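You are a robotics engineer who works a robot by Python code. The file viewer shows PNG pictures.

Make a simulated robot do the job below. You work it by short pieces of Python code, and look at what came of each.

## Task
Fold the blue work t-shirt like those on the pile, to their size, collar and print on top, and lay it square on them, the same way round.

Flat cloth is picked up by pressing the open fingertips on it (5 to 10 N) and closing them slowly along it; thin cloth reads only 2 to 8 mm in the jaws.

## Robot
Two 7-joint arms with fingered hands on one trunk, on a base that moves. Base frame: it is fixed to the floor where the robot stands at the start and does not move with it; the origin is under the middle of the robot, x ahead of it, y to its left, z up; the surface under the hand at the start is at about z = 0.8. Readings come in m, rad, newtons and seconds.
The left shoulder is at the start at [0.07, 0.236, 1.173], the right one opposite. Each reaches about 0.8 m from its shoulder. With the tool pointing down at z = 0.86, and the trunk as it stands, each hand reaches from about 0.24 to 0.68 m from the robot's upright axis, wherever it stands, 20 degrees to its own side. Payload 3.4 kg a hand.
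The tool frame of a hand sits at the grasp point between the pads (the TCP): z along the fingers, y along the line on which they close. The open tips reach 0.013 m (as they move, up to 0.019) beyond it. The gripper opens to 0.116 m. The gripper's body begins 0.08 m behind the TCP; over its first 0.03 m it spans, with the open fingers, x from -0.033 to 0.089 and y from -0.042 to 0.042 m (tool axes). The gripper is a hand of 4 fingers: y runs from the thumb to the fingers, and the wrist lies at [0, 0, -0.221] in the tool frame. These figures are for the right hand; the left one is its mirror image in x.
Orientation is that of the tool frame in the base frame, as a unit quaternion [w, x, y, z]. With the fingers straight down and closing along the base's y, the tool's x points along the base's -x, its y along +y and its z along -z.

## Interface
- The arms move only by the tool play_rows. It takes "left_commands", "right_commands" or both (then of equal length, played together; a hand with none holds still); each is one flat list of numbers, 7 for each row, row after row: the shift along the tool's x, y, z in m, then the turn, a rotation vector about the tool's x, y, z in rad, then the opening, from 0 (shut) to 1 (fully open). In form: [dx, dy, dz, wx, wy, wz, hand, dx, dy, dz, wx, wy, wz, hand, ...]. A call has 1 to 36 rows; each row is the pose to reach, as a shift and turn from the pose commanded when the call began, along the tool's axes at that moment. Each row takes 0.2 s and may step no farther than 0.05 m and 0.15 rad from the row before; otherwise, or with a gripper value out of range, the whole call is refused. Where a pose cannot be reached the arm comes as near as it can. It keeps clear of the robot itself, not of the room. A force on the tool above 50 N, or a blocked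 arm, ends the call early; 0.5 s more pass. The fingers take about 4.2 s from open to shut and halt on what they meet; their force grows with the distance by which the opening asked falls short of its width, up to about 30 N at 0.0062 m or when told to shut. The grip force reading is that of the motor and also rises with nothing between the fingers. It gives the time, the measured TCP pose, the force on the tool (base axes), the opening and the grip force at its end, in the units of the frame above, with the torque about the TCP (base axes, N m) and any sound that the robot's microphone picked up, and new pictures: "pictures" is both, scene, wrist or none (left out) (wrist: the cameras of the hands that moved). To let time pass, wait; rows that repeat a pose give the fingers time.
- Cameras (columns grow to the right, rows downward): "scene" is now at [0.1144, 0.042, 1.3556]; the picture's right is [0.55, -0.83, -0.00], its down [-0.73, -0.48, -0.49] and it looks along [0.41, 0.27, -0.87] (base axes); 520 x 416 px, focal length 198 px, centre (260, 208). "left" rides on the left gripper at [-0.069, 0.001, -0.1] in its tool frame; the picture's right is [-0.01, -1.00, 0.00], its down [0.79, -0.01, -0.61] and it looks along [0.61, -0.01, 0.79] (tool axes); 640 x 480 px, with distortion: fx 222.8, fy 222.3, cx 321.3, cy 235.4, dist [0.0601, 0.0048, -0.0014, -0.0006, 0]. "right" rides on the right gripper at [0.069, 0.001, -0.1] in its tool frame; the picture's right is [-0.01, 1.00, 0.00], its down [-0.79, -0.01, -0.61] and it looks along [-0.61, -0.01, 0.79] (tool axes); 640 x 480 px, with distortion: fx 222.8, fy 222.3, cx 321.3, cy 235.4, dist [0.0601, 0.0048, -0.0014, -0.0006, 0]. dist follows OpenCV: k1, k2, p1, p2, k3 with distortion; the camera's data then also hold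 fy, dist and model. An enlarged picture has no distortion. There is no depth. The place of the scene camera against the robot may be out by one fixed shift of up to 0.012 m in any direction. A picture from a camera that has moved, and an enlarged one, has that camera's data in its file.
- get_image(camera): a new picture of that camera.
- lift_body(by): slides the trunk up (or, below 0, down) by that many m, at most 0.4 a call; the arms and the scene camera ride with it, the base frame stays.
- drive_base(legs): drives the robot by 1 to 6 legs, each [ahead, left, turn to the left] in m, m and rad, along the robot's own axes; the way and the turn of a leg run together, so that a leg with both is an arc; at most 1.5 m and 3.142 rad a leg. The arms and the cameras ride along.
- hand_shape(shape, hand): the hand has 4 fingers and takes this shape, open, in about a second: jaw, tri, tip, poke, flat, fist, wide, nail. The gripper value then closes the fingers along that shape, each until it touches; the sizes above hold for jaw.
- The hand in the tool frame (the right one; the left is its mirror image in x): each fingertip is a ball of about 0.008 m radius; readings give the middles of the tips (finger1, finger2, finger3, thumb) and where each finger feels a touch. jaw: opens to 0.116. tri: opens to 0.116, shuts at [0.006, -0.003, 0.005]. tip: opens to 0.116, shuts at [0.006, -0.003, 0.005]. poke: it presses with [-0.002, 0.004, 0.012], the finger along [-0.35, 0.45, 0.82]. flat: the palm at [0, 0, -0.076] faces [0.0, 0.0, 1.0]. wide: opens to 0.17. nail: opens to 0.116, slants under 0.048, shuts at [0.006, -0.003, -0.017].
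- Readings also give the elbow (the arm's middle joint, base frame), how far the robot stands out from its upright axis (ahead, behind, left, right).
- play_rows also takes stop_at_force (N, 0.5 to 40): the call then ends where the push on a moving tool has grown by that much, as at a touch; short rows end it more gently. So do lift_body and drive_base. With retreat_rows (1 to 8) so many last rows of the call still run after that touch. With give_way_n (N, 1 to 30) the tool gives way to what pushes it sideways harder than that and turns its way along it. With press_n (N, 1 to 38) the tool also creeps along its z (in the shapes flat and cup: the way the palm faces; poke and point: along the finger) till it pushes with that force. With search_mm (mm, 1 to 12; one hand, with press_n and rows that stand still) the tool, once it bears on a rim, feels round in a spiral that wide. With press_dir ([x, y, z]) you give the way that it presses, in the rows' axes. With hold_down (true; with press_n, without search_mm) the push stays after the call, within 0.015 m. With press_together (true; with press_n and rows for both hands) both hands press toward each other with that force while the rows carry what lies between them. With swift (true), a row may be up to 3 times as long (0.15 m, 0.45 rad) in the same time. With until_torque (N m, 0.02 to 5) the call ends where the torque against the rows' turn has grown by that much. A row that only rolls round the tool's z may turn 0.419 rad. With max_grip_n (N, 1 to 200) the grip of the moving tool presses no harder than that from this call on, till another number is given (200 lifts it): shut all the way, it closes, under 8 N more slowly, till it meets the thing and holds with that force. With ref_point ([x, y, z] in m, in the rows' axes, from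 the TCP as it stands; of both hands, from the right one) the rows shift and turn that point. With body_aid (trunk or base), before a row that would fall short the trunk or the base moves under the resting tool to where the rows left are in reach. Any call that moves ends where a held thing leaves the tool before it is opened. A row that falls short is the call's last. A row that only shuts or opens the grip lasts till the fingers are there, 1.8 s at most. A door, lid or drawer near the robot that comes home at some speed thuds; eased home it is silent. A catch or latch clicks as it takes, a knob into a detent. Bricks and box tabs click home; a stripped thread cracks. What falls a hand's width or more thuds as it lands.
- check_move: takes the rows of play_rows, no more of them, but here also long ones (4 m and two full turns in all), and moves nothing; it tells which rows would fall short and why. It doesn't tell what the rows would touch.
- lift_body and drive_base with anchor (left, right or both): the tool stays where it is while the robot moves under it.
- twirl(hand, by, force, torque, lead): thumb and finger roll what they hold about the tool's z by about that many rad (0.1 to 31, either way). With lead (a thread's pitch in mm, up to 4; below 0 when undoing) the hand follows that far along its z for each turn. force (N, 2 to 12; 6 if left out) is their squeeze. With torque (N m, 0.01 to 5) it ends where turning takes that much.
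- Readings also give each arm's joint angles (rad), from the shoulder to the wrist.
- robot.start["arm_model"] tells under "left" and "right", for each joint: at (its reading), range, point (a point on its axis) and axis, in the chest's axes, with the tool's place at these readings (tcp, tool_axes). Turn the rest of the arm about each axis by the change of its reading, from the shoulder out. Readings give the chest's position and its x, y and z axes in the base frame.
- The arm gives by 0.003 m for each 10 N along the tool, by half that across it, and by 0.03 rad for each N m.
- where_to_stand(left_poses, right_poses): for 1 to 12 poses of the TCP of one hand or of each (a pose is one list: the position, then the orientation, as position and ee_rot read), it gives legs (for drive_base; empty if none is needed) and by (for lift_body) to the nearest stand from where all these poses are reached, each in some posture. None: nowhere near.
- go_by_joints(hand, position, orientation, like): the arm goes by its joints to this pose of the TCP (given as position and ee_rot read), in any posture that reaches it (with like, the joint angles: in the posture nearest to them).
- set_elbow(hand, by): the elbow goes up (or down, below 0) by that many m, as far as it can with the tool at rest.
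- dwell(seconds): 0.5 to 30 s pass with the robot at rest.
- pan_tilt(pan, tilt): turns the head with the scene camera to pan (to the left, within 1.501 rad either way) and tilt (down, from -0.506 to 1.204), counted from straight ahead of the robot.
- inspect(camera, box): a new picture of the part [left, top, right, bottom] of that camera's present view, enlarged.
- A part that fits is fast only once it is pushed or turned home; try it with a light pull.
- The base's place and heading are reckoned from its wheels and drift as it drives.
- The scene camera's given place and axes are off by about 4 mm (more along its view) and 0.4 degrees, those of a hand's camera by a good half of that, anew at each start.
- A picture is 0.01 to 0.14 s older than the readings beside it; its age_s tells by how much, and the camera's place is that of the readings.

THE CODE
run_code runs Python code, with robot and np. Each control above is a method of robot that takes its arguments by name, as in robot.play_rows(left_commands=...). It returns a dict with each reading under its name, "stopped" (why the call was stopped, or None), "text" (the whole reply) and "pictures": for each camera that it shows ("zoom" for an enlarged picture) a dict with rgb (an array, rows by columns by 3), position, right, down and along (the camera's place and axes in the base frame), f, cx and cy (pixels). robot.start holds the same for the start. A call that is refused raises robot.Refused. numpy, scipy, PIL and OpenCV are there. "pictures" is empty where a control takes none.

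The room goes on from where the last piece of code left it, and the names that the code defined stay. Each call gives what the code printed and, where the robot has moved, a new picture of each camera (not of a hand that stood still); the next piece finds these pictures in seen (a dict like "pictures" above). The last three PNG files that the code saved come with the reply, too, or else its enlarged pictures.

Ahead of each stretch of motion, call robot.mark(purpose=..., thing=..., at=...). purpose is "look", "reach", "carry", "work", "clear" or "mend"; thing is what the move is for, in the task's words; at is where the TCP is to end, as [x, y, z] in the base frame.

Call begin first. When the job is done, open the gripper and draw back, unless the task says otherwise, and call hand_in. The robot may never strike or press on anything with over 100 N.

Request:
begin()

```text
The code runs in /workdir/runs/start0.
time_s: 0.0
left_position: [0.4322, 0.3466, 1.0235]
left_ee_rot: [0.0, 0.0, 1.0, 0.0]
left_wrist_force: [0.0, 0.0, 0.0]
left_moment: [0.0, 0.0, 0.0]
left_width: 0.116
left_finger_force: 0.0
left_shape: jaw
left_fingertips: [[-0.0185, 0.0653, 0.0053], [0.0192, 0.0657, 0.0045], [0.0187, -0.0663, 0.0049], [-0.0193, -0.0656, 0.0051]]
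left_joint angles: [1.854, 1.304, -1.662, 1.904, -1.442, 1.717, -0.965]
left_elbow: [0.166, 0.492, 1.198]
right_position: [0.5053, 0.0063, 1.0309]
right_ee_rot: [-0.002, 0.003, 1.0, 0.001]
right_wrist_force: [0.0, 0.0, 0.0]
right_moment: [0.0, 0.0, 0.0]
right_width: 0.116
right_finger_force: 0.1
right_shape: jaw
right_fingertips: [[0.0195, 0.0662, 0.0053], [-0.0195, 0.0651, 0.0058], [-0.0191, -0.0659, 0.005], [0.0188, -0.0658, 0.0057]]
right_joint angles: [1.691, 0.159, -1.48, 1.253, 1.651, -1.71, -0.461]
right_elbow: [0.342, -0.251, 1.209]
trunk travel left (down, up): [-0.68, 0.26]
robot x, y, heading: [0.0017, -0.0026, -0.003]
stands out: [0.55, 0.26, 0.56, 0.32]
chest position: [0.0034, 0.0016, 1.173]
chest axes: [[1.0, 0.0, -0.0029], [0.0, 1.0, -0.0014], [0.0029, 0.0014, 1.0]]
head pan, tilt: [0.585, 1.056]
at 0 s; pictures: scene, right, left
```

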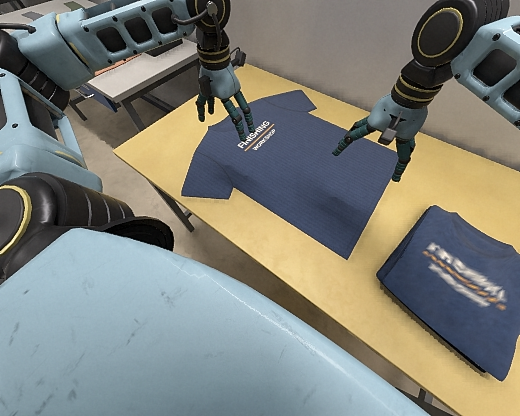

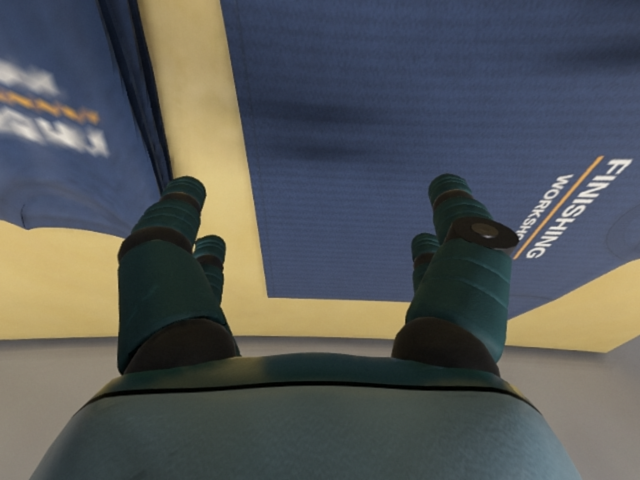

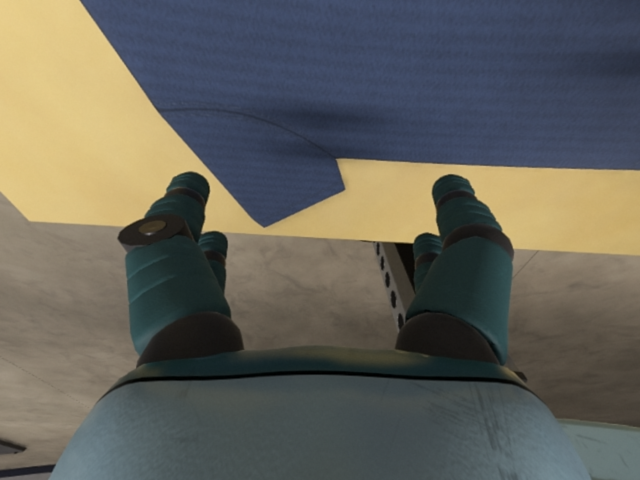

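```python
import numpy as np, cv2
from PIL import Image
print(robot.start.keys())
for k,v in robot.start['pictures'].items():
    print(k,{a:(b if a!='rgb' else b.shape) for a,b in v.items()})
print(robot.start['arm_model'])
print(robot.start['text'])
```

```text
dict_keys(['stopped', 'text', 'time_s', 'left_position', 'left_ee_rot', 'left_wrist_force', 'left_moment', 'left_width', 'left_finger_force', 'left_shape', 'left_fingertips', 'left_joint angles', 'left_elbow', 'right_position', 'right_ee_rot', 'right_wrist_force', 'right_moment', 'right_width', 'right_finger_force', 'right_shape', 'right_fingertips', 'right_joint angles', 'right_elbow', 'trunk travel left (down, up)', 'robot x, y, heading', 'stands out', 'chest position', 'chest axes', 'head pan, tilt', 'pictures', 'arm_model'])
scene {'position': array([0.1144, 0.042 , 1.3556]), 'right': array([ 5.513e-01, -8.343e-01, -4.000e-04]), 'down': array([-0.7273, -0.4804, -0.4902]), 'along': array([ 0.4087,  0.2705, -0.8716]), 'f': 198.4, 'cx': 260.0, 'cy': 208.0, 'age_s': 0.117, 'rgb': (416, 520, 3)}
right {'position': array([0.4364, 0.0063, 1.131 ]), 'right': array([1.530e-02, 9.999e-01, 8.000e-04]), 'down': array([ 0.7973, -0.0127,  0.6035]), 'along': array([ 0.6034, -0.0085, -0.7974]), 'f': 222.8, 'cx': 321.3, 'cy': 235.4, 'fy': 222.3, 'dist': array([ 0.0601,  0.0048, -0.0014, -0.0006,  0.    ]), 'model': 'radial', 'age_s': 0.109, 'rgb': (480, 640, 3)}
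left {'position': array([0.502 , 0.3464, 1.1246]), 'right': array([ 7.5e-03, -1.0e+00,  7.0e-04]), 'down': array([-0.7942, -0.0055,  0.6077]), 'along': array([-0.6077, -0.005 , -0.7942]), 'f': 222.8, 'cx': 321.3, 'cy': 235.4, 'fy': 222.3, 'dist': array([ 0.0601,  0.0048, -0.0014, -0.0006,  0.    ]), 'model': 'radial', 'age_s': 0.121, 'rgb': (480, 640, 3)}
{'left': {'at': [1.85424, 1.30411, -1.66208, 1.9045, -1.44234, 1.71688, -0.96499], 'range': [[-1.15192, 2.96706], [-0.40143, 2.56563], [-2.56563, 2.56563], [0.03491, 2.51327], [-2.86234, 2.86234], [-2.00713, 2.00713], [-3.00197, 3.00197]], 'point': [[0.0666, 0.1676, 0.0005], [0.0666, 0.2345, 0.0006], [0.0874, 0.3136, 0.0068], [0.163, 0.4907, 0.0266], [0.2576, 0.4596, 0.0448], [0.4252, 0.3432, 0.0754], [0.4255, 0.3433, 0.0204]], 'axis': [[0.0, -1.0, -0.0014], [-0.2823, -0.0013, 0.9593], [-0.2529, -0.9645, -0.0758], [0.1967, 0.0254, -0.9801], [-0.8122, 0.5641, -0.1484], [0.5698, 0.8218, 0.005], [-0.0052, -0.0024, 1.0]], 'slides': [False, False, False, False, False, False, False], 'tcp': [0.4264, 0.3437, -0.146], 'tool_axes': [[-1.0, 0.0005, -0.0052], [0.0005, 1.0, 0.0024], [0.0052, 0.0024, -1.0]]}, 'right': {'at': [1.69122, 0.15865, -1.47917, 1.25315, 1.65178, -1.71042, -0.46007], 'range': [[-1.15192, 2.96706], [-0.40143, 2.56563], [-2.56563, 2.56563], [0.03491, 2.51327], [-2.86234, 2.86234], [-2.00713, 2.00713], [-3.00197, 3.00197]], 'point': [[0.0666, -0.1708, 0.0], [0.0666, -0.2377, 0.0], [0.1471, -0.2507, 0.0099], [0.3388, -0.2528, 0.0363], [0.4073, -0.18, 0.0526], [0.4989, 0.0025, 0.0823], [0.499, 0.0027, 0.0273]], 'axis': [[0.0, -1.0, -0.0014], [0.123, 0.0014, -0.9924], [0.9799, -0.1582, 0.1213], [-0.1369, -0.0917, 0.9863], [0.4438, 0.8845, 0.1438], [0.8938, -0.4485, 0.0003], [0.0024, 0.0041, -1.0]], 'slides': [False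, False, False, False, False, False, False], 'tcp': [0.4994, 0.0034, -0.1391], 'tool_axes': [[-1.0, 0.0051, -0.0024], [0.0051, 1.0, 0.0041], [0.0024, 0.0041, -1.0]]}}
time_s: 0.0
left_position: [0.4322, 0.3466, 1.0235]
left_ee_rot: [0.0, 0.0, 1.0, 0.0]
left_wrist_force: [0.0, 0.0, 0.0]
left_moment: [0.0, 0.0, 0.0]
left_width: 0.116
left_finger_force: 0.0
left_shape: jaw
left_fingertips: [[-0.0185, 0.0653, 0.0053], [0.0192, 0.0657, 0.0045], [0.0187, -0.0663, 0.0049], [-0.0193, -0.0656, 0.0051]]
left_joint angles: [1.854, 1.304, -1.662, 1.904, -1.442, 1.717, -0.965]
left_elbow: [0.166, 0.492, 1.198]
right_position: [0.5053, 0.0063, 1.0309]
right_ee_rot: [-0.002, 0.003, 1.0, 0.001]
right_wrist_force: [0.0, 0.0, 0.0]
right_moment: [0.0, 0.0, 0.0]
right_width: 0.116
right_finger_force: 0.1
right_shape: jaw
right_fingertips: [[0.0195, 0.0662, 0.0053], [-0.0195, 0.0651, 0.0058], [-0.0191, -0.0659, 0.005], [0.0188, -0.0658, 0.0057]]
right_joint angles: [1.691, 0.159, -1.48, 1.253, 1.651, -1.71, -0.461]
right_elbow: [0.342, -0.251, 1.209]
trunk travel left (down, up): [-0.68, 0.26]
robot x, y, heading: [0.0017, -0.0026, -0.003]
stands out: [0.55, 0.26, 0.56, 0.32]
chest position: [0.0034, 0.0016, 1.173]
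chest axes: [[1.0, 0.0, -0.0029], [0.0, 1.0, -0.0014], [0.0029, 0.0014, 1.0]]
head pan, tilt: [0.585, 1.056]
at 0 s; pictures: none, as the robot has not moved
```

```python
S0=robot.start['pictures']
z1=robot.inspect(camera='scene',box=[170,70,410,270])
z2=robot.inspect(camera='scene',box=[340,190,520,400])
for z in (z1,z2):
    v=z['pictures']['zoom']; print({a:(b if a!='rgb' else b.shape) for a,b in v.items()})
```

```text
{'position': array([0.1144, 0.042 , 1.3556]), 'right': array([ 5.513e-01, -8.343e-01, -4.000e-04]), 'down': array([-0.7273, -0.4804, -0.4902]), 'along': array([ 0.4087,  0.2705, -0.8716]), 'f': 412.7, 'cx': 197.6, 'cy': 287.0, 'age_s': 0.117, 'rgb': (416, 520, 3)}
{'position': array([0.1144, 0.042 , 1.3556]), 'right': array([ 5.513e-01, -8.343e-01, -4.000e-04]), 'down': array([-0.7273, -0.4804, -0.4902]), 'along': array([ 0.4087,  0.2705, -0.8716]), 'f': 393.0, 'cx': 5.0, 'cy': 35.7, 'age_s': 0.117, 'rgb': (416, 520, 3)}
at 0 s; pictures: 002_zoom.png, 003_zoom.png
```

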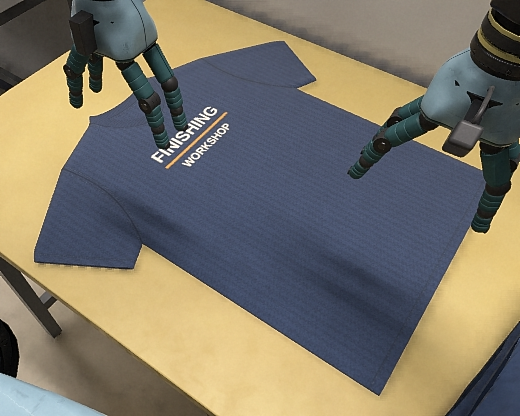

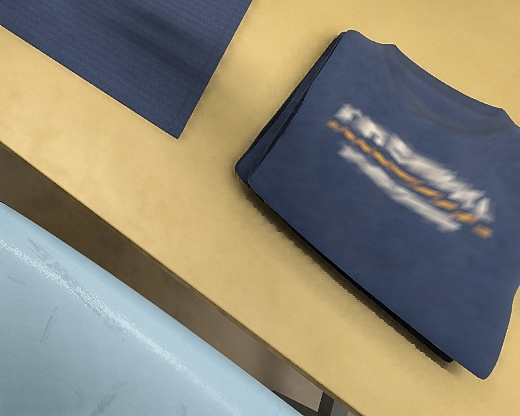

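```python
def proj(c,P):
    P=np.asarray(P,float); d=P-c['position']
    x=d@c['right']; y=d@c['down']; z=d@c['along']
    z=np.where(z<1e-3,1e-3,z)
    x=x/z;y=y/z
    if c.get('dist') is not None and 'dist' in c:
        k1,k2,p1,p2,k3=c['dist']; r2=x*x+y*y
        rad=1+k1*r2+k2*r2**2+k3*r2**3
        x,y=x*rad+2*p1*x*y+p2*(r2+2*x*x), y*rad+p1*(r2+2*y*y)+2*p2*x*y
    return np.stack([c['cx']+c['f']*x,c['cy']+c.get('fy',c['f'])*y],-1)
def ray(c,u,v):
    K=np.array([[c['f'],0,c['cx']],[0,c.get('fy',c['f']),c['cy']],[0,0,1.]])
    if 'dist' in c and c['dist'] is not None:
        x,y=cv2.undistortPoints(np.array([[[u,v]]],float),K,np.array(c['dist'],float))[0,0]
    else: x,y=(u-c['cx'])/c['f'],(v-c['cy'])/c['f']
    d=x*c['right']+y*c['down']+c['along']; return d/np.linalg.norm(d)
def onz(c,u,v,z=0.8):
    d=ray(c,u,v); return c['position']+d*(z-c['position'][2])/d[2]
def tri(obs):
    A=np.zeros((3,3));b=np.zeros(3)
    for c,u,v in obs:
        d=ray(c,u,v);M=np.eye(3)-np.outer(d,d);A+=M;b+=M@c['position']
    p=np.linalg.solve(A,b)
    return p,[float(np.linalg.norm(proj(c,p)-[u,v])) for c,u,v in obs]
def top(c,z=0.8,xr=(0.15,1.05),yr=(-0.65,0.85),res=0.0015,grid=True,name=None):
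    xs=np.arange(xr[1],xr[0],-res); ys=np.arange(yr[1],yr[0],-res)
    X,Y=np.meshgrid(xs,ys,indexing='ij')
    uv=proj(c,np.stack([X,Y,np.full_like(X,z)],-1)).astype(np.float32)
    im=cv2.remap(np.ascontiguousarray(c['rgb']),uv[...,0],uv[...,1],cv2.INTER_CUBIC)
    if grid:
        im=im.copy(); ov=im.copy()
        st=0.1 if res>0.0009 else 0.05
        for x in np.arange(np.ceil(xr[0]/st)*st,xr[1],st):
            r=int(round((xr[1]-x)/res)); cv2.line(ov,(0,r),(im.shape[1],r),(255,255,255),1); cv2.putText(im,'%.2f'%x,(2,r-2),0,0.4,(255,0,0),1);cv2.putText(ov,'%.2f'%x,(2,r-2),0,0.4,(255,0,0),1)
        for y in np.arange(np.ceil(yr[0]/st)*st,yr[1],st):
            q=int(round((yr[1]-y)/res)); cv2.line(ov,(q,0),(q,im.shape[0]),(255,255,255),1); cv2.putText(im,'%.2f'%y,(q+2,12),0,0.4,(255,0,0),1);cv2.putText(ov,'%.2f'%y,(q+2,12),0,0.4,(255,0,0),1)
        im=cv2.addWeighted(im,0.7,ov,0.3,0)
    if name: Image.fromarray(im).save(name)
    return im
for k in S0: top(S0[k],name='top_%s.png'%k)
```

```text
at 0 s; pictures: top_scene.png, top_right.png, top_left.png
```

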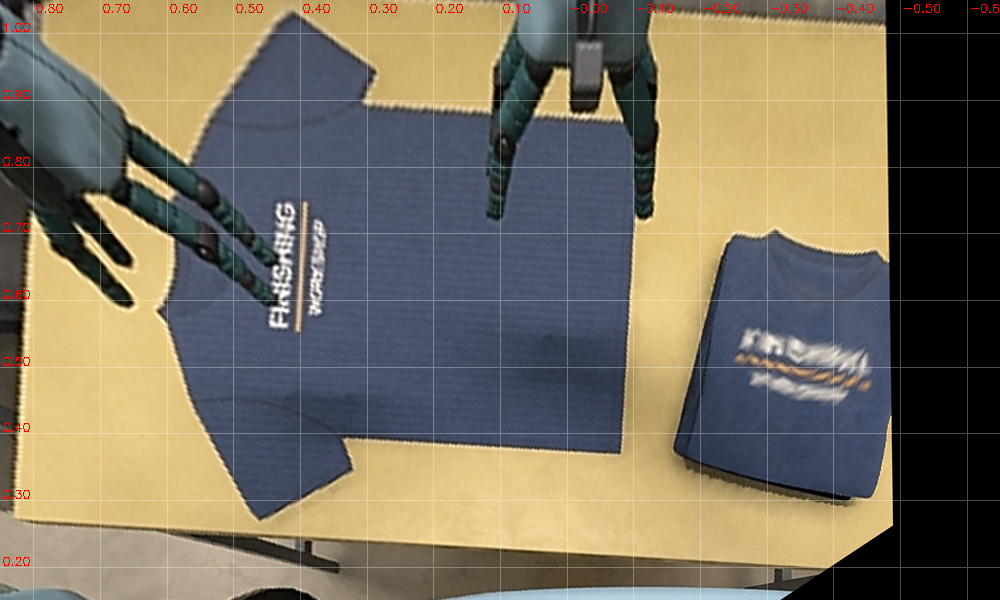

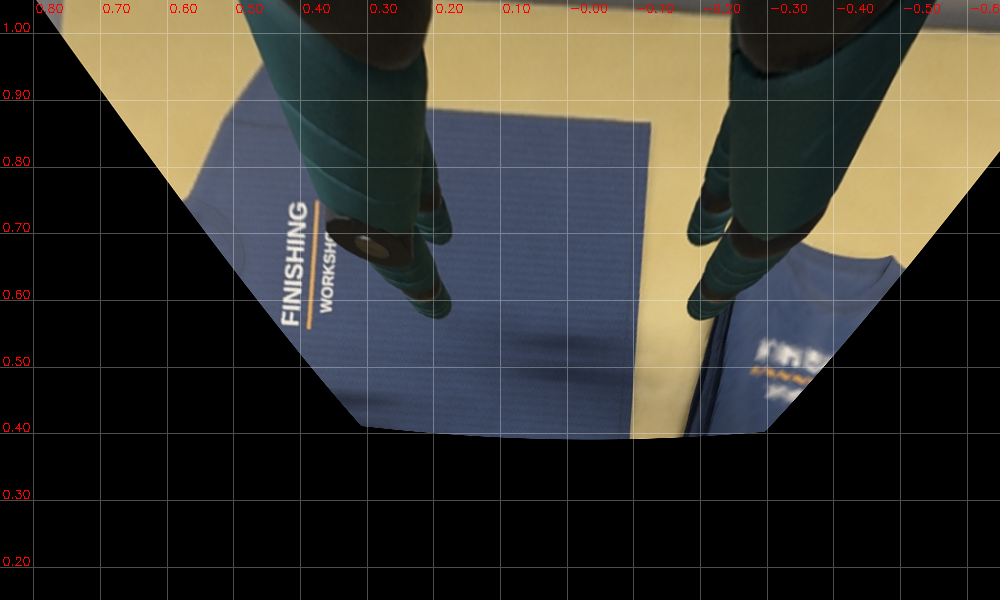

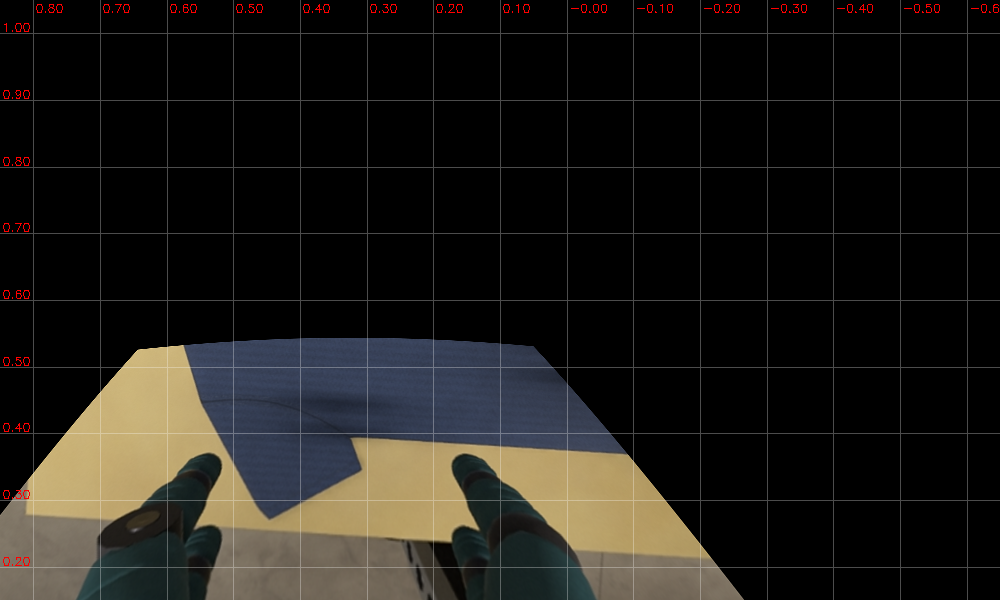

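```python
zr=robot.inspect(camera='right',box=[0,0,240,260])['pictures']['zoom']
Image.fromarray(zr['rgb']).save('zr.png')
robot.mark(purpose='look',thing='pile of folded t-shirts',at=list(robot.start['right_position']))
r=robot.pan_tilt(pan=-0.35,tilt=1.0)
S1=r['pictures']['scene']
print(r['text'])
c=proj(S1,[0.48,-0.30,0.83]);print(c)
zp=robot.inspect(camera='scene',box=[int(c[0]-100),int(c[1]-80),int(c[0]+100),int(c[1]+80)])['pictures']['zoom']
Image.fromarray(zp['rgb']).resize((1040,832),Image.LANCZOS).save('zp.png')
```

```text
time_s: 1.6
left_position: [0.4317, 0.3465, 1.0236]
left_ee_rot: [-0.001, 0.0, 1.0, -0.001]
left_wrist_force: [0.6, -0.1, -0.1]
left_moment: [0.03, 0.09, 0.0]
left_width: 0.116
left_finger_force: 0.1
left_shape: jaw
left_fingertips: [[-0.0185, 0.0653, 0.0053], [0.0192, 0.0657, 0.0045], [0.0187, -0.0663, 0.0049], [-0.0193, -0.0656, 0.0051]]
left_joint angles: [1.854, 1.306, -1.662, 1.906, -1.442, 1.717, -0.965]
left_elbow: [0.166, 0.493, 1.198]
right_position: [0.5056, 0.0063, 1.0307]
right_ee_rot: [-0.003, 0.003, 1.0, 0.0]
right_wrist_force: [-0.2, 0.1, -0.2]
right_moment: [-0.02, -0.02, 0.0]
right_width: 0.116
right_finger_force: 0.1
right_shape: jaw
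right_fingertips: [[0.0195, 0.0662, 0.0053], [-0.0195, 0.0651, 0.0058], [-0.0191, -0.0659, 0.005], [0.0188, -0.0658, 0.0057]]
right_joint angles: [1.691, 0.157, -1.48, 1.25, 1.651, -1.712, -0.463]
right_elbow: [0.342, -0.251, 1.209]
trunk travel left (down, up): [-0.68, 0.26]
robot x, y, heading: [0.0017, -0.0026, -0.003]
stands out: [0.55, 0.26, 0.56, 0.31]
chest position: [0.0034, 0.0016, 1.173]
chest axes: [[1.0, 0.0, -0.0029], [0.0, 1.0, -0.0014], [0.0029, 0.0014, 1.0]]
head pan, tilt: [-0.351, 1.0]
[299.78462098 186.14210291]
at 2 s; pictures: scene, zr.png, zp.png
```

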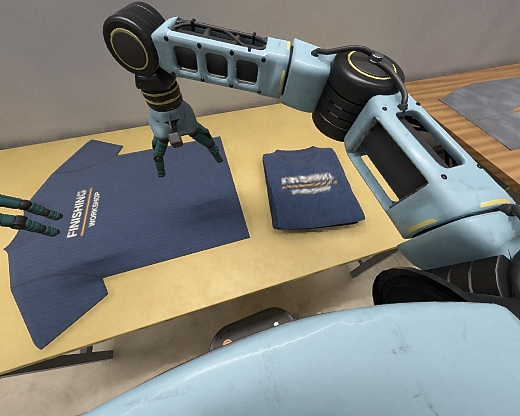

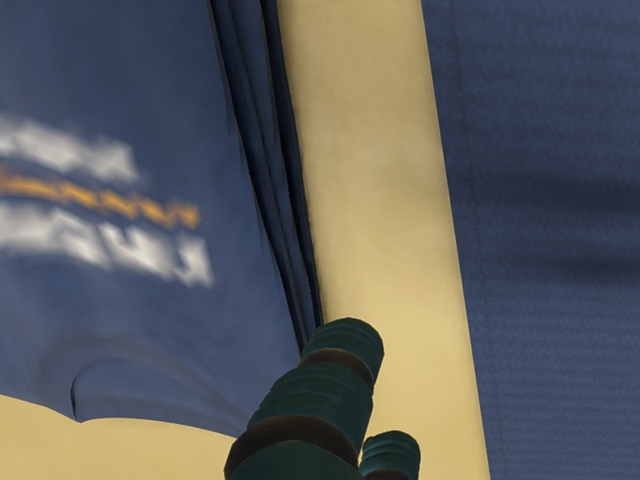

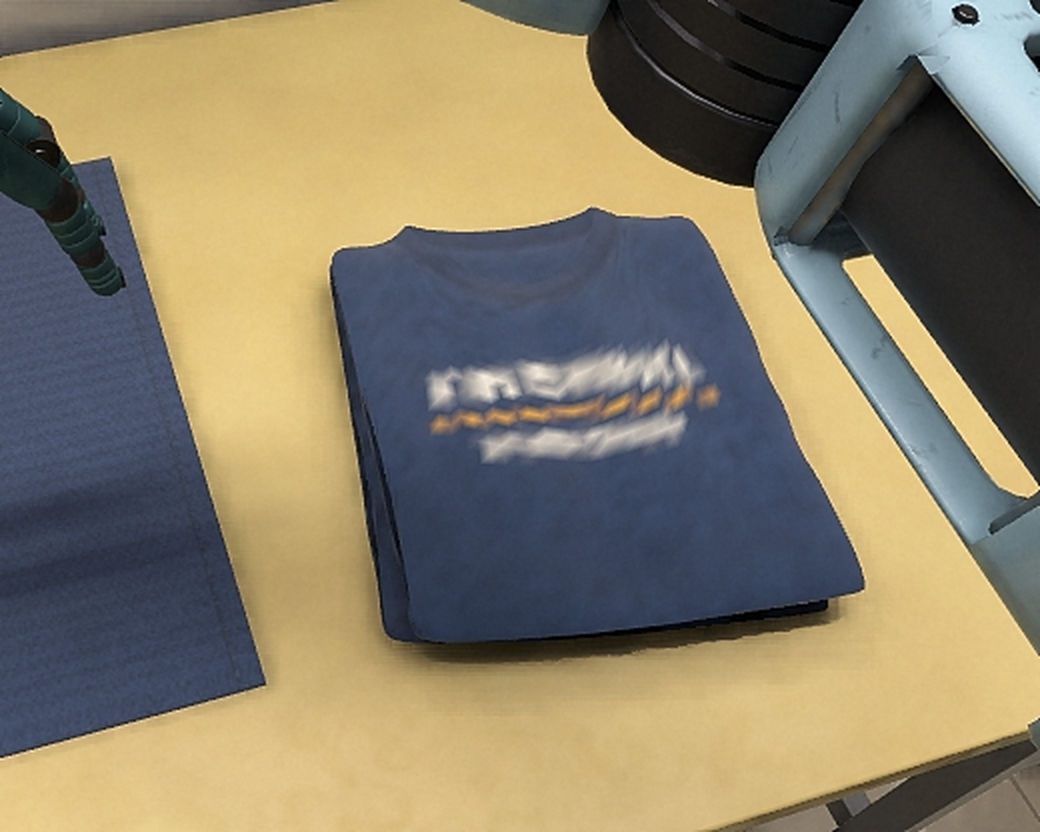

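```python
def crop(c,box,s=4,name=None):
    im=Image.fromarray(c['rgb']).crop(box).resize(((box[2]-box[0])*s,(box[3]-box[1])*s),Image.BICUBIC)
    if name: im.save(name)
    return im
R0=S0['right'];L0=S0['left']
zs=robot.inspect(camera='scene',box=[0,120,270,360])['pictures']['zoom']
top(zs,xr=(0.2,1.08),yr=(-0.2,0.72),res=0.001,name='a.png')
top(zp,z=0.84,xr=(0.25,0.75),yr=(-0.58,-0.08),res=0.0006,name='b.png')
top(zr,z=0.84,xr=(0.25,0.75),yr=(-0.58,-0.08),res=0.0006,name='c.png')
print('hem far R',onz(R0,268,297),'bar',onz(R0,603,156))
print('L sleeve',onz(L0,264,227),onz(L0,345,189),onz(L0,337,158),onz(L0,159,111))
print(S1['position'],S0['scene']['position'])
```

```text
hem far R [ 0.86578201 -0.12438715  0.8       ] bar [0.55740576 0.38999956 0.8       ]
L sleeve [0.27168628 0.44618374 0.8       ] [0.34619337 0.30765531 0.8       ] [0.39429433 0.32277778 0.8       ] [0.44658609 0.54698266 0.8       ]
[ 0.126  -0.0245  1.3598] [0.1144 0.042  1.3556]
at 2 s; pictures: a.png, b.png, c.png
```

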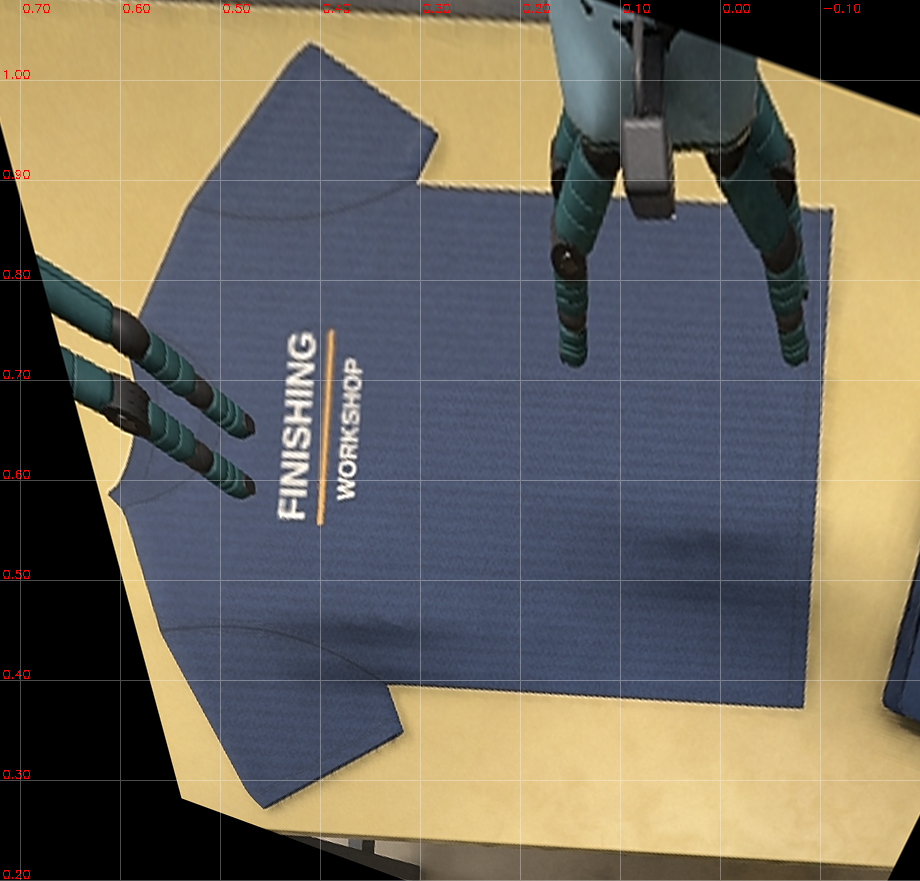

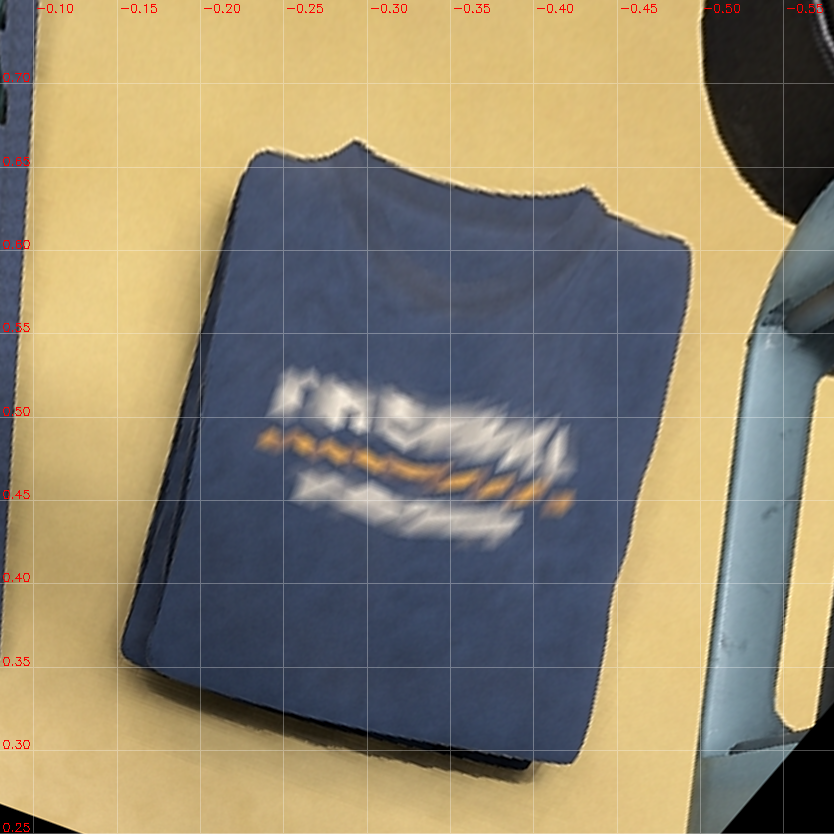

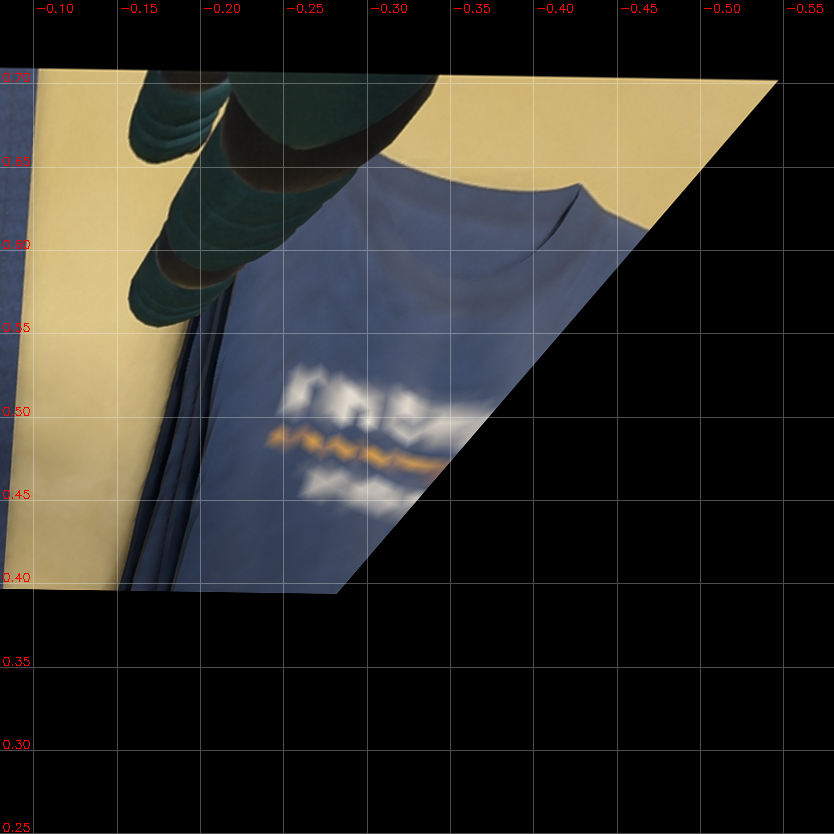

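```python
a=robot.inspect(camera='left',box=[240,140,370,240])['pictures']['zoom']
b=robot.inspect(camera='right',box=[560,170,640,290])['pictures']['zoom']
c=robot.inspect(camera='scene',box=[20,270,120,355])['pictures']['zoom']
```

```text
at 2 s; pictures: 009_zoom.png, 010_zoom.png, 011_zoom.png
```

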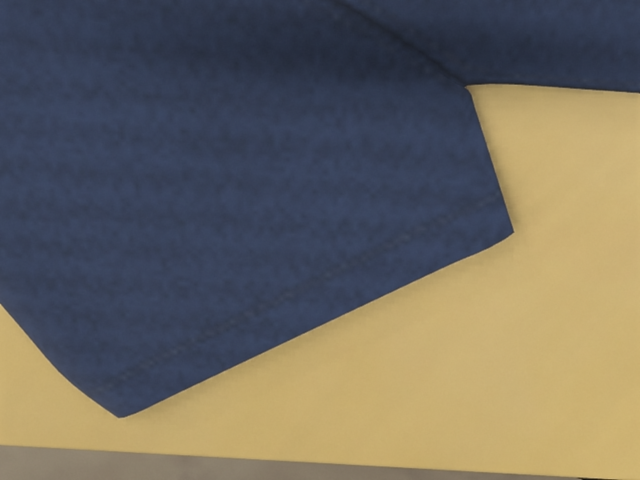

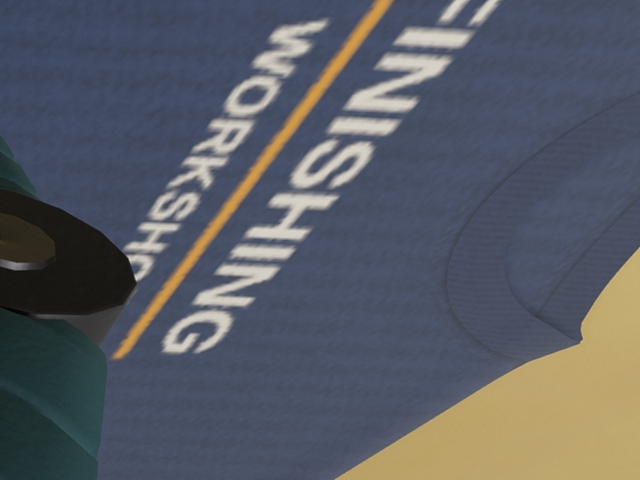

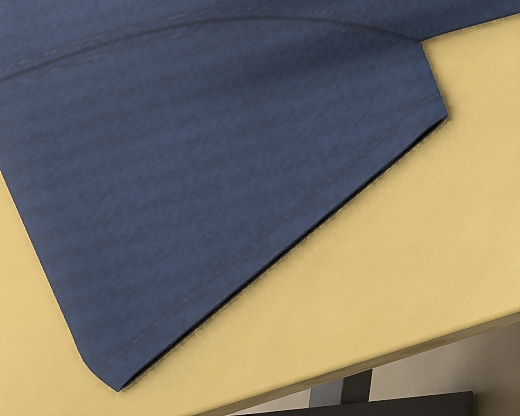

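```python
a=robot.inspect(camera='right',box=[215,0,300,80])['pictures']['zoom']
b=robot.inspect(camera='scene',box=[230,195,310,250])['pictures']['zoom']
c=robot.inspect(camera='scene',box=[150,230,440,400])['pictures']['zoom']
```

```text
at 2 s; pictures: 012_zoom.png, 013_zoom.png, 014_zoom.png
```

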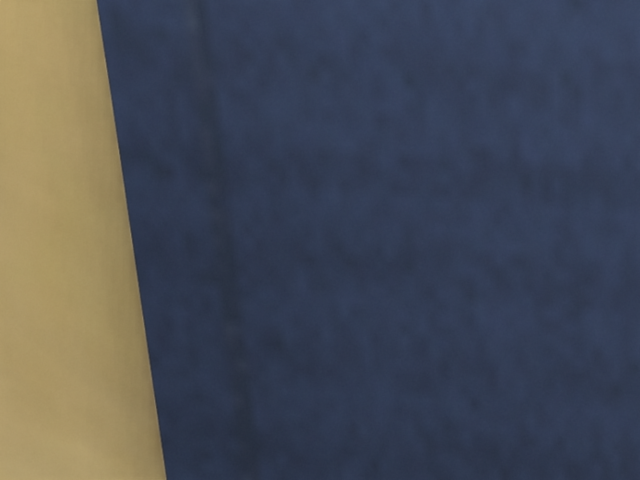

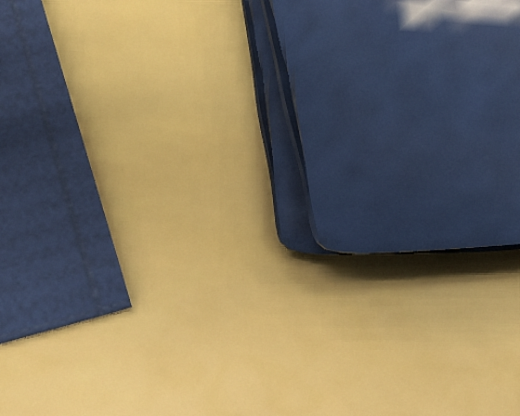

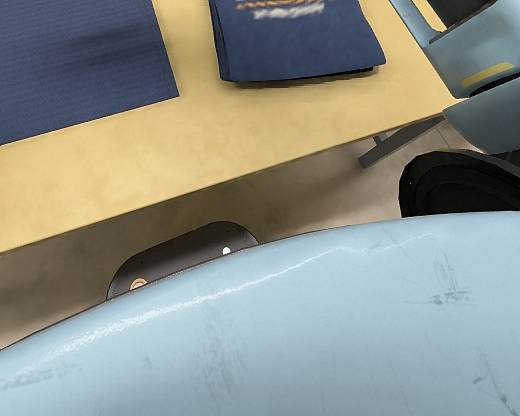

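```python
from scipy.spatial.transform import Rotation as Rot, Slerp
from scipy.optimize import least_squares
np.set_printoptions(precision=4,suppress=True)
# table foot
for z in (0.0,0.1): print('foot',z,onz(S0['scene'],190,229,z),onz(S1,112,355,z),onz(L0,400,320,z), 'right leg',onz(S1,352,276,z),'base front',onz(S1,262,309,0.3))
AM=robot.start['arm_model']
def fk(h,q):
    m=AM[h]; R=np.eye(3); t=np.zeros(3); pts=[]
    for i in range(7):
        p=np.array(m['point'][i]); a=np.array(m['axis'][i]); a=a/np.linalg.norm(a)
        pts.append(R@p+t)
        Ri=Rot.from_rotvec(a*(q[i]-m['at'][i])).as_matrix()
        t=R@(p-Ri@p)+t; R=R@Ri
    return R@np.array(m['tcp'])+t, R@np.array(m['tool_axes']).T, np.array(pts)
def ik(h,p,R,q0,w=0.002):
    rg=np.array(AM[h]['range']); lo=rg[:,0]+0.05; hi=rg[:,1]-0.05
    def f(q):
        a,b,_=fk(h,q); return np.r_[a-p,0.2*Rot.from_matrix(b@R.T).as_rotvec(),w*(q-q0)]
    s=least_squares(f,np.clip(q0,lo+1e-3,hi-1e-3),bounds=(lo,hi))
    return s.x,np.linalg.norm(s.fun[:6])
def Rz(a): return Rot.from_euler('z',a).as_matrix()
def Ry(a): return Rot.from_euler('y',a).as_matrix()
RD=np.diag([-1.,1,-1])
R1=Rz(np.pi/2)@RD
for h,y in (('left',0.27),('right',-0.325)):
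    q=np.array(AM[h]['at'])
    for (x,z,tr,tl) in [(0.48,0.9,0,0),(0.48,0.813,0,0),(0.45,1.1,0,0),(0.33,1.37,0.26,0),(0.33,1.37,0.15,0),(0.60,1.07,0.26,0.3),(0.60,1.07,0.15,0.3),(0.33,0.82,0.26,0.7),(0.33,0.82,0.15,0.7)]:
        q,e=ik(h,np.array([x,y,z-1.173-tr]),Ry(-tl)@R1,q)
        print(h,x,z,tr,tl,q.round(2),round(e,4),fk(h,q)[2][3].round(2))
```

```text
foot 0.0 [0.3158 0.7966 0.    ] [0.3173 0.771  0.    ] [-1.2934 -0.3599  0.    ] right leg [ 0.2241 -0.7182  0.    ] base front [ 0.2194 -0.0715  0.3   ]
foot 0.1 [0.301 0.741 0.1  ] [0.3032 0.7125 0.1   ] [-1.1337 -0.2971  0.1   ] right leg [ 0.2169 -0.6672  0.1   ] base front [ 0.2194 -0.0715  0.3   ]
left 0.48 0.9 0 0 [ 1.59  1.   -1.76  1.73 -1.58  1.4   0.73] 0.0001 [0.24 0.45 0.  ]
left 0.48 0.813 0 0 [ 1.44  0.93 -1.83  1.63 -1.67  1.21  0.73] 0.0 [ 0.25  0.44 -0.03]
left 0.45 1.1 0 0 [ 1.93  1.02 -1.56  1.76 -1.32  1.84  0.77] 0.0 [0.22 0.45 0.06]
left 0.33 1.37 0.26 0 [ 2.02  1.31 -1.48  2.22 -1.14  1.91  0.99] 0.0 [0.15 0.49 0.05]
left 0.33 1.37 0.15 0 [ 2.76  1.08 -2.04  1.93 -0.86  1.96  0.86] 0.0001 [0.13 0.46 0.14]
left 0.6 1.07 0.26 0.3 [ 1.69  0.64 -2.29  1.31 -1.49  0.74  0.69] 0.0 [0.3  0.38 0.01]
left 0.6 1.07 0.15 0.3 [ 1.92  0.73 -2.24  1.44 -1.43  0.95  0.66] 0.0 [0.28 0.4  0.06]
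left 0.33 0.82 0.26 0.7 [-0.53  0.02  0.09  1.5  -2.81  0.29 -0.33] 0.0002 [-0.05  0.24 -0.25]
left 0.33 0.82 0.15 0.7 [-0.69 -0.23  0.24  2.02 -2.81  0.65 -0.53] 0.0001 [-0.08  0.18 -0.22]
right 0.48 0.9 0 0 [ 1.5   1.11 -1.64  1.69  1.52 -1.45 -2.55] 0.0001 [ 0.21 -0.47 -0.01]
right 0.48 0.813 0 0 [ 1.35  1.04 -1.71  1.59  1.45 -1.25 -2.56] 0.0 [ 0.22 -0.46 -0.04]
right 0.45 1.1 0 0 [ 1.84  1.12 -1.45  1.72  1.75 -1.91 -2.5 ] 0.0 [ 0.21 -0.47  0.04]
right 0.33 1.37 0.26 0 [ 2.19  1.45 -1.66  2.18  1.96 -1.96 -2.34] 0.0001 [ 0.12 -0.51  0.03]
right 0.33 1.37 0.15 0 [ 2.92  1.14 -2.25  1.89  2.22 -1.96 -2.44] 0.0146 [ 0.11 -0.48  0.13]
right 0.6 1.07 0.26 0.3 [ 1.73  0.69 -2.38  1.27  1.78 -0.68 -2.62] 0.0 [ 0.29 -0.4   0.02]
right 0.6 1.07 0.15 0.3 [ 1.99  0.79 -2.36  1.4   1.81 -0.9  -2.64] 0.0 [ 0.26 -0.42  0.07]
right 0.33 0.82 0.26 0.7 [ 0.85  0.78 -2.46  1.46 -0.6  -0.89 -0.5 ] 0.0002 [ 0.21 -0.42 -0.15]
right 0.33 0.82 0.15 0.7 [ 1.16  1.15 -2.52  1.98 -0.54 -0.89 -0.84] 0.0 [ 0.17 -0.48 -0.07]
at 2 s; pictures: none, as the robot has not moved
```

```python
robot.mark(purpose='reach',thing='blue work t-shirt',at=[0.49,-0.066,0.9])
robot.pan_tilt(pan=0.0,tilt=1.0)
r=robot.drive_base(legs=[[0.006,0.265,-0.057]])
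print(r['text'])
S2=r['pictures']['scene']
top(S2,xr=(0.2,1.08),yr=(-0.55,0.8),res=0.0012,name='a.png')
```

```text
time_s: 5.6
left_position: [0.4652, 0.5851, 1.0239]
left_ee_rot: [-0.001, 0.029, 1.0, 0.0]
left_wrist_force: [0.9, 0.6, 1.3]
left_moment: [-0.07, 0.13, 0.0]
left_width: 0.116
left_finger_force: 0.0
left_shape: jaw
left_fingertips: [[-0.0185, 0.0653, 0.0053], [0.0192, 0.0657, 0.0045], [0.0187, -0.0663, 0.0049], [-0.0193, -0.0656, 0.0051]]
left_joint angles: [1.854, 1.306, -1.662, 1.906, -1.442, 1.717, -0.965]
left_elbow: [0.208, 0.747, 1.198]
right_position: [0.5197, 0.2411, 1.0309]
right_ee_rot: [-0.002, 0.031, 1.0, 0.001]
right_wrist_force: [0.5, -0.6, 0.2]
right_moment: [0.07, 0.07, 0.02]
right_width: 0.116
right_finger_force: 0.0
right_shape: jaw
right_fingertips: [[0.0195, 0.0662, 0.0053], [-0.0195, 0.0651, 0.0058], [-0.0191, -0.0659, 0.005], [0.0188, -0.0658, 0.0057]]
right_joint angles: [1.691, 0.157, -1.48, 1.25, 1.651, -1.712, -0.463]
right_elbow: [0.342, -0.006, 1.209]
trunk travel left (down, up): [-0.68, 0.26]
robot x, y, heading: [0.0146, 0.2638, -0.059]
stands out: [0.55, 0.26, 0.56, 0.32]
chest position: [0.018, 0.2652, 1.173]
chest axes: [[0.9984, -0.0567, -0.0028], [0.0567, 0.9984, -0.0009], [0.0028, 0.0007, 1.0]]
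head pan, tilt: [-0.002, 1.0]
at 6 s; pictures: scene, right, left, a.png
```

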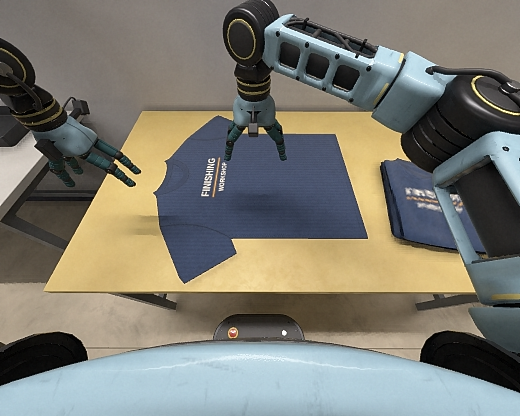

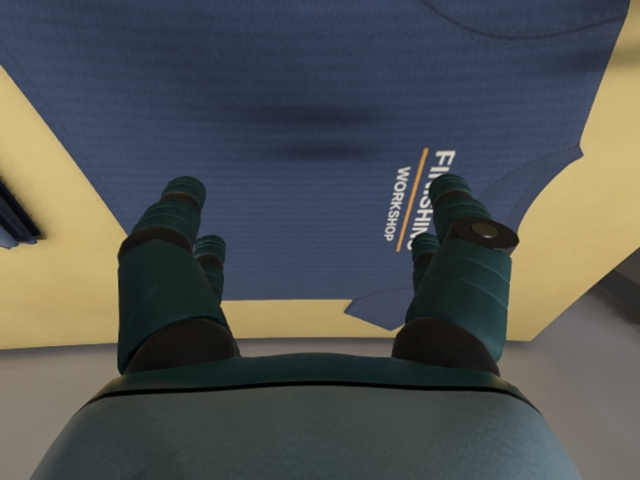

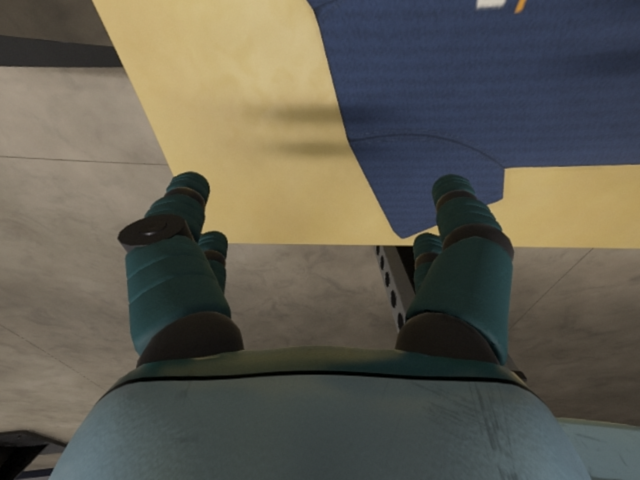

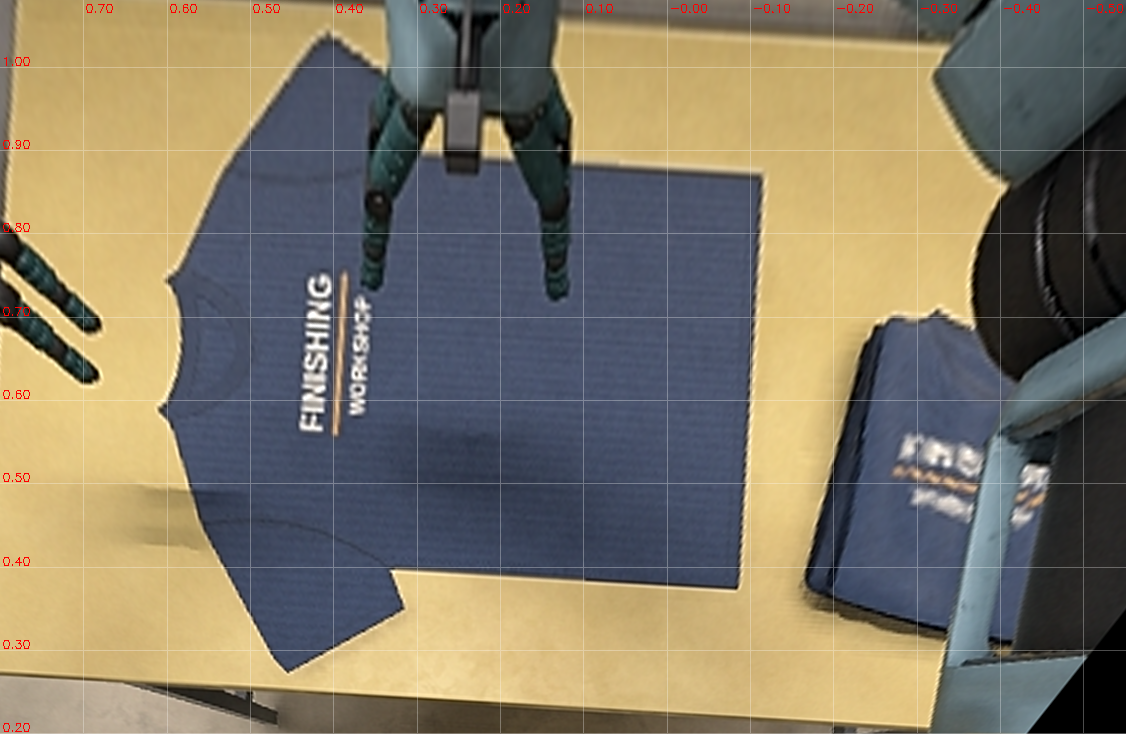

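```python
L2,R2=seen['left'],seen['right']
print('armpit',onz(L2,505,168),'shoulder',onz(L2,347,139),'sleeve tip',onz(L2,402,238),'neck',onz(R2,583,154),'hem pts',onz(R2,0,67),onz(R2,126,234),'far side',onz(R2,250,299),onz(R2,352,299))
last=r
def quatR(q): return Rot.from_quat([q[1],q[2],q[3],q[0]]).as_matrix()
def cur(h): return np.array(last[h+'_position'],float),quatR(last[h+'_ee_rot'])
def rows_for(h,poses):
    p0,R0_=cur(h); out=[]
    for p,R,g in poses:
        out+=list(R0_.T@(np.asarray(p)-p0))+list(Rot.from_matrix(R0_.T@R).as_rotvec())+[float(g)]
    return [float(v) for v in out]
def brief(r):
    print('t',r['time_s'],'stopped:',r['stopped'])
    for h in ('left','right'):
        print(h,np.array(r[h+'_position']),'F',r[h+'_wrist_force'],'M',r[h+'_moment'],'w',r[h+'_width'],'gf',r[h+'_finger_force'],'q',np.round(r[h+'_joint angles'],2))
def play(L=None,R=None,check=False,**kw):
    global last
    a={}
    if L is not None: a['left_commands']=rows_for('left',L)
    if R is not None: a['right_commands']=rows_for('right',R)
    if check:
        c=robot.check_move(**a); print(c['text']); return c
    last=robot.play_rows(**a,**kw); brief(last); return last
def ease(n,k=1.0):
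    t=np.arange(1,n+1)/n
    return (1-k)*t+k*(0.5-0.5*np.cos(np.pi*t))
def slerp(Ra,Rb,s): return Ra@Rot.from_rotvec(Rot.from_matrix(Ra.T@Rb).as_rotvec()*s).as_matrix()
def bez(P,s):
    P=[np.asarray(p,float) for p in P]
    while len(P)>1: P=[a*(1-s)+b*s for a,b in zip(P[:-1],P[1:])]
    return P[0]
TH=-0.060
V=np.array([np.cos(TH),np.sin(TH),0]); U=np.array([-np.sin(TH),np.cos(TH),0]); Z=np.array([0,0,1.])
O=np.array([0.620,-0.109,0.8])
def W(v,u,h=0): return O+V*v+U*u+Z*h
def vu(p): d=np.asarray(p)-O; return np.array([d@V,d@U,d[2]])
for p in (onz(L2,505,168),onz(L2,347,139),onz(L2,402,238),onz(R2,583,154),onz(R2,0,67),onz(R2,126,234),onz(R2,250,299)): print(vu(p))
RG=Rz(TH)@R1
def approach(h,p,Rt,g,n,g0=1.0,up=0.08):
    p0,Ra=cur(h)
    return [(bez([p0,0.5*(p0+p)*[1,1,0]+[0,0,max(p0[2]-0.02,p[2]+up)],p+Z*up,p],s),slerp(Ra,Rt,min(1,s*1.05)),g0+(g-g0)*min(1,(i+1)/(0.8*n))) for i,s in enumerate(ease(n,0.6))]
uL,uR=0.626,0.033
La=approach('left',W(-0.136,uL,0.05),RG,0.45,17); Ra=approach('right',W(-0.136,uR,0.05),RG,0.45,17)
play(La,Ra,check=True)
```

```text
armpit [0.3949 0.3229 0.8   ] shoulder [0.4504 0.5499 0.8   ] sleeve tip [0.2727 0.4452 0.8   ] neck [0.5876 0.5951 0.8   ] hem pts [ 0.4472 -0.104   0.8   ] [ 0.6729 -0.1181  0.8   ] far side [0.8756 0.0469 0.8   ] [0.8942 0.2859 0.8   ]
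[-0.2506  0.4176  0.    ]
[-0.2088  0.6475  0.    ]
[-0.3799  0.5324  0.    ]
[-0.0746  0.7009  0.    ]
[-0.1728 -0.0054  0.    ]
[ 0.0534 -0.0059  0.    ]
[0.2458 0.171  0.    ]
every row is in reach
left fingertips at the last pose, as now bent (base frame): [[0.456, 0.546, 0.846], [0.454, 0.509, 0.846], [0.586, 0.501, 0.846], [0.588, 0.539, 0.846]]
right fingertips at the last pose, as now bent (base frame): [[0.418, -0.083, 0.846], [0.42, -0.046, 0.846], [0.552, -0.053, 0.846], [0.55, -0.091, 0.846]]
at 6 s; pictures: scene
```

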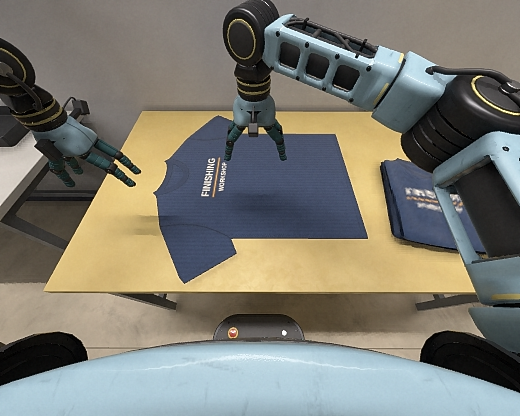

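```python
uL,uR=0.626,0.030; vG=-0.138
robot.mark(purpose='reach',thing='blue work t-shirt, near fold line at shoulder and hem',at=list(W(vG,uR,0.015)))
La=approach('left',W(vG,uL,0.035),RG,0.45,18); Ra=approach('right',W(vG,uR,0.035),RG,0.45,18)
play(La,Ra,pictures='both')
print(last['left_fingertips'],last['right_fingertips'])
P3=last['pictures']
top(P3['left'],xr=(0.35,0.7),yr=(0.35,0.65),res=0.0005,name='a.png')
top(P3['right'],xr=(0.33,0.68),yr=(-0.17,0.13),res=0.0005,name='b.png')
```

```text
t 10.6 stopped: None
left [0.519  0.5237 0.8353] F [-0.4, 0.5, 0.3] M [-0.03, -0.06, 0.05] w 0.052 gf 0.1 q [ 1.5   0.98 -1.83  1.65 -1.64  1.25  0.68]
right [ 0.483  -0.0717  0.8361] F [0.5, -0.2, -0.3] M [0.03, 0.09, 0.02] w 0.052 gf 0.2 q [ 1.34  1.04 -1.62  1.64  1.44 -1.34 -2.52]
[[-0.0193, 0.034, 0.005], [0.0184, 0.034, 0.0048], [0.0197, -0.0346, 0.0051], [-0.0181, -0.0344, 0.0051]] [[0.0179, 0.0337, 0.0048], [-0.0187, 0.0337, 0.004], [-0.0195, -0.0341, 0.0042], [0.019, -0.0346, 0.0053]]
at 11 s; pictures: scene, right, left, a.png, b.png
```

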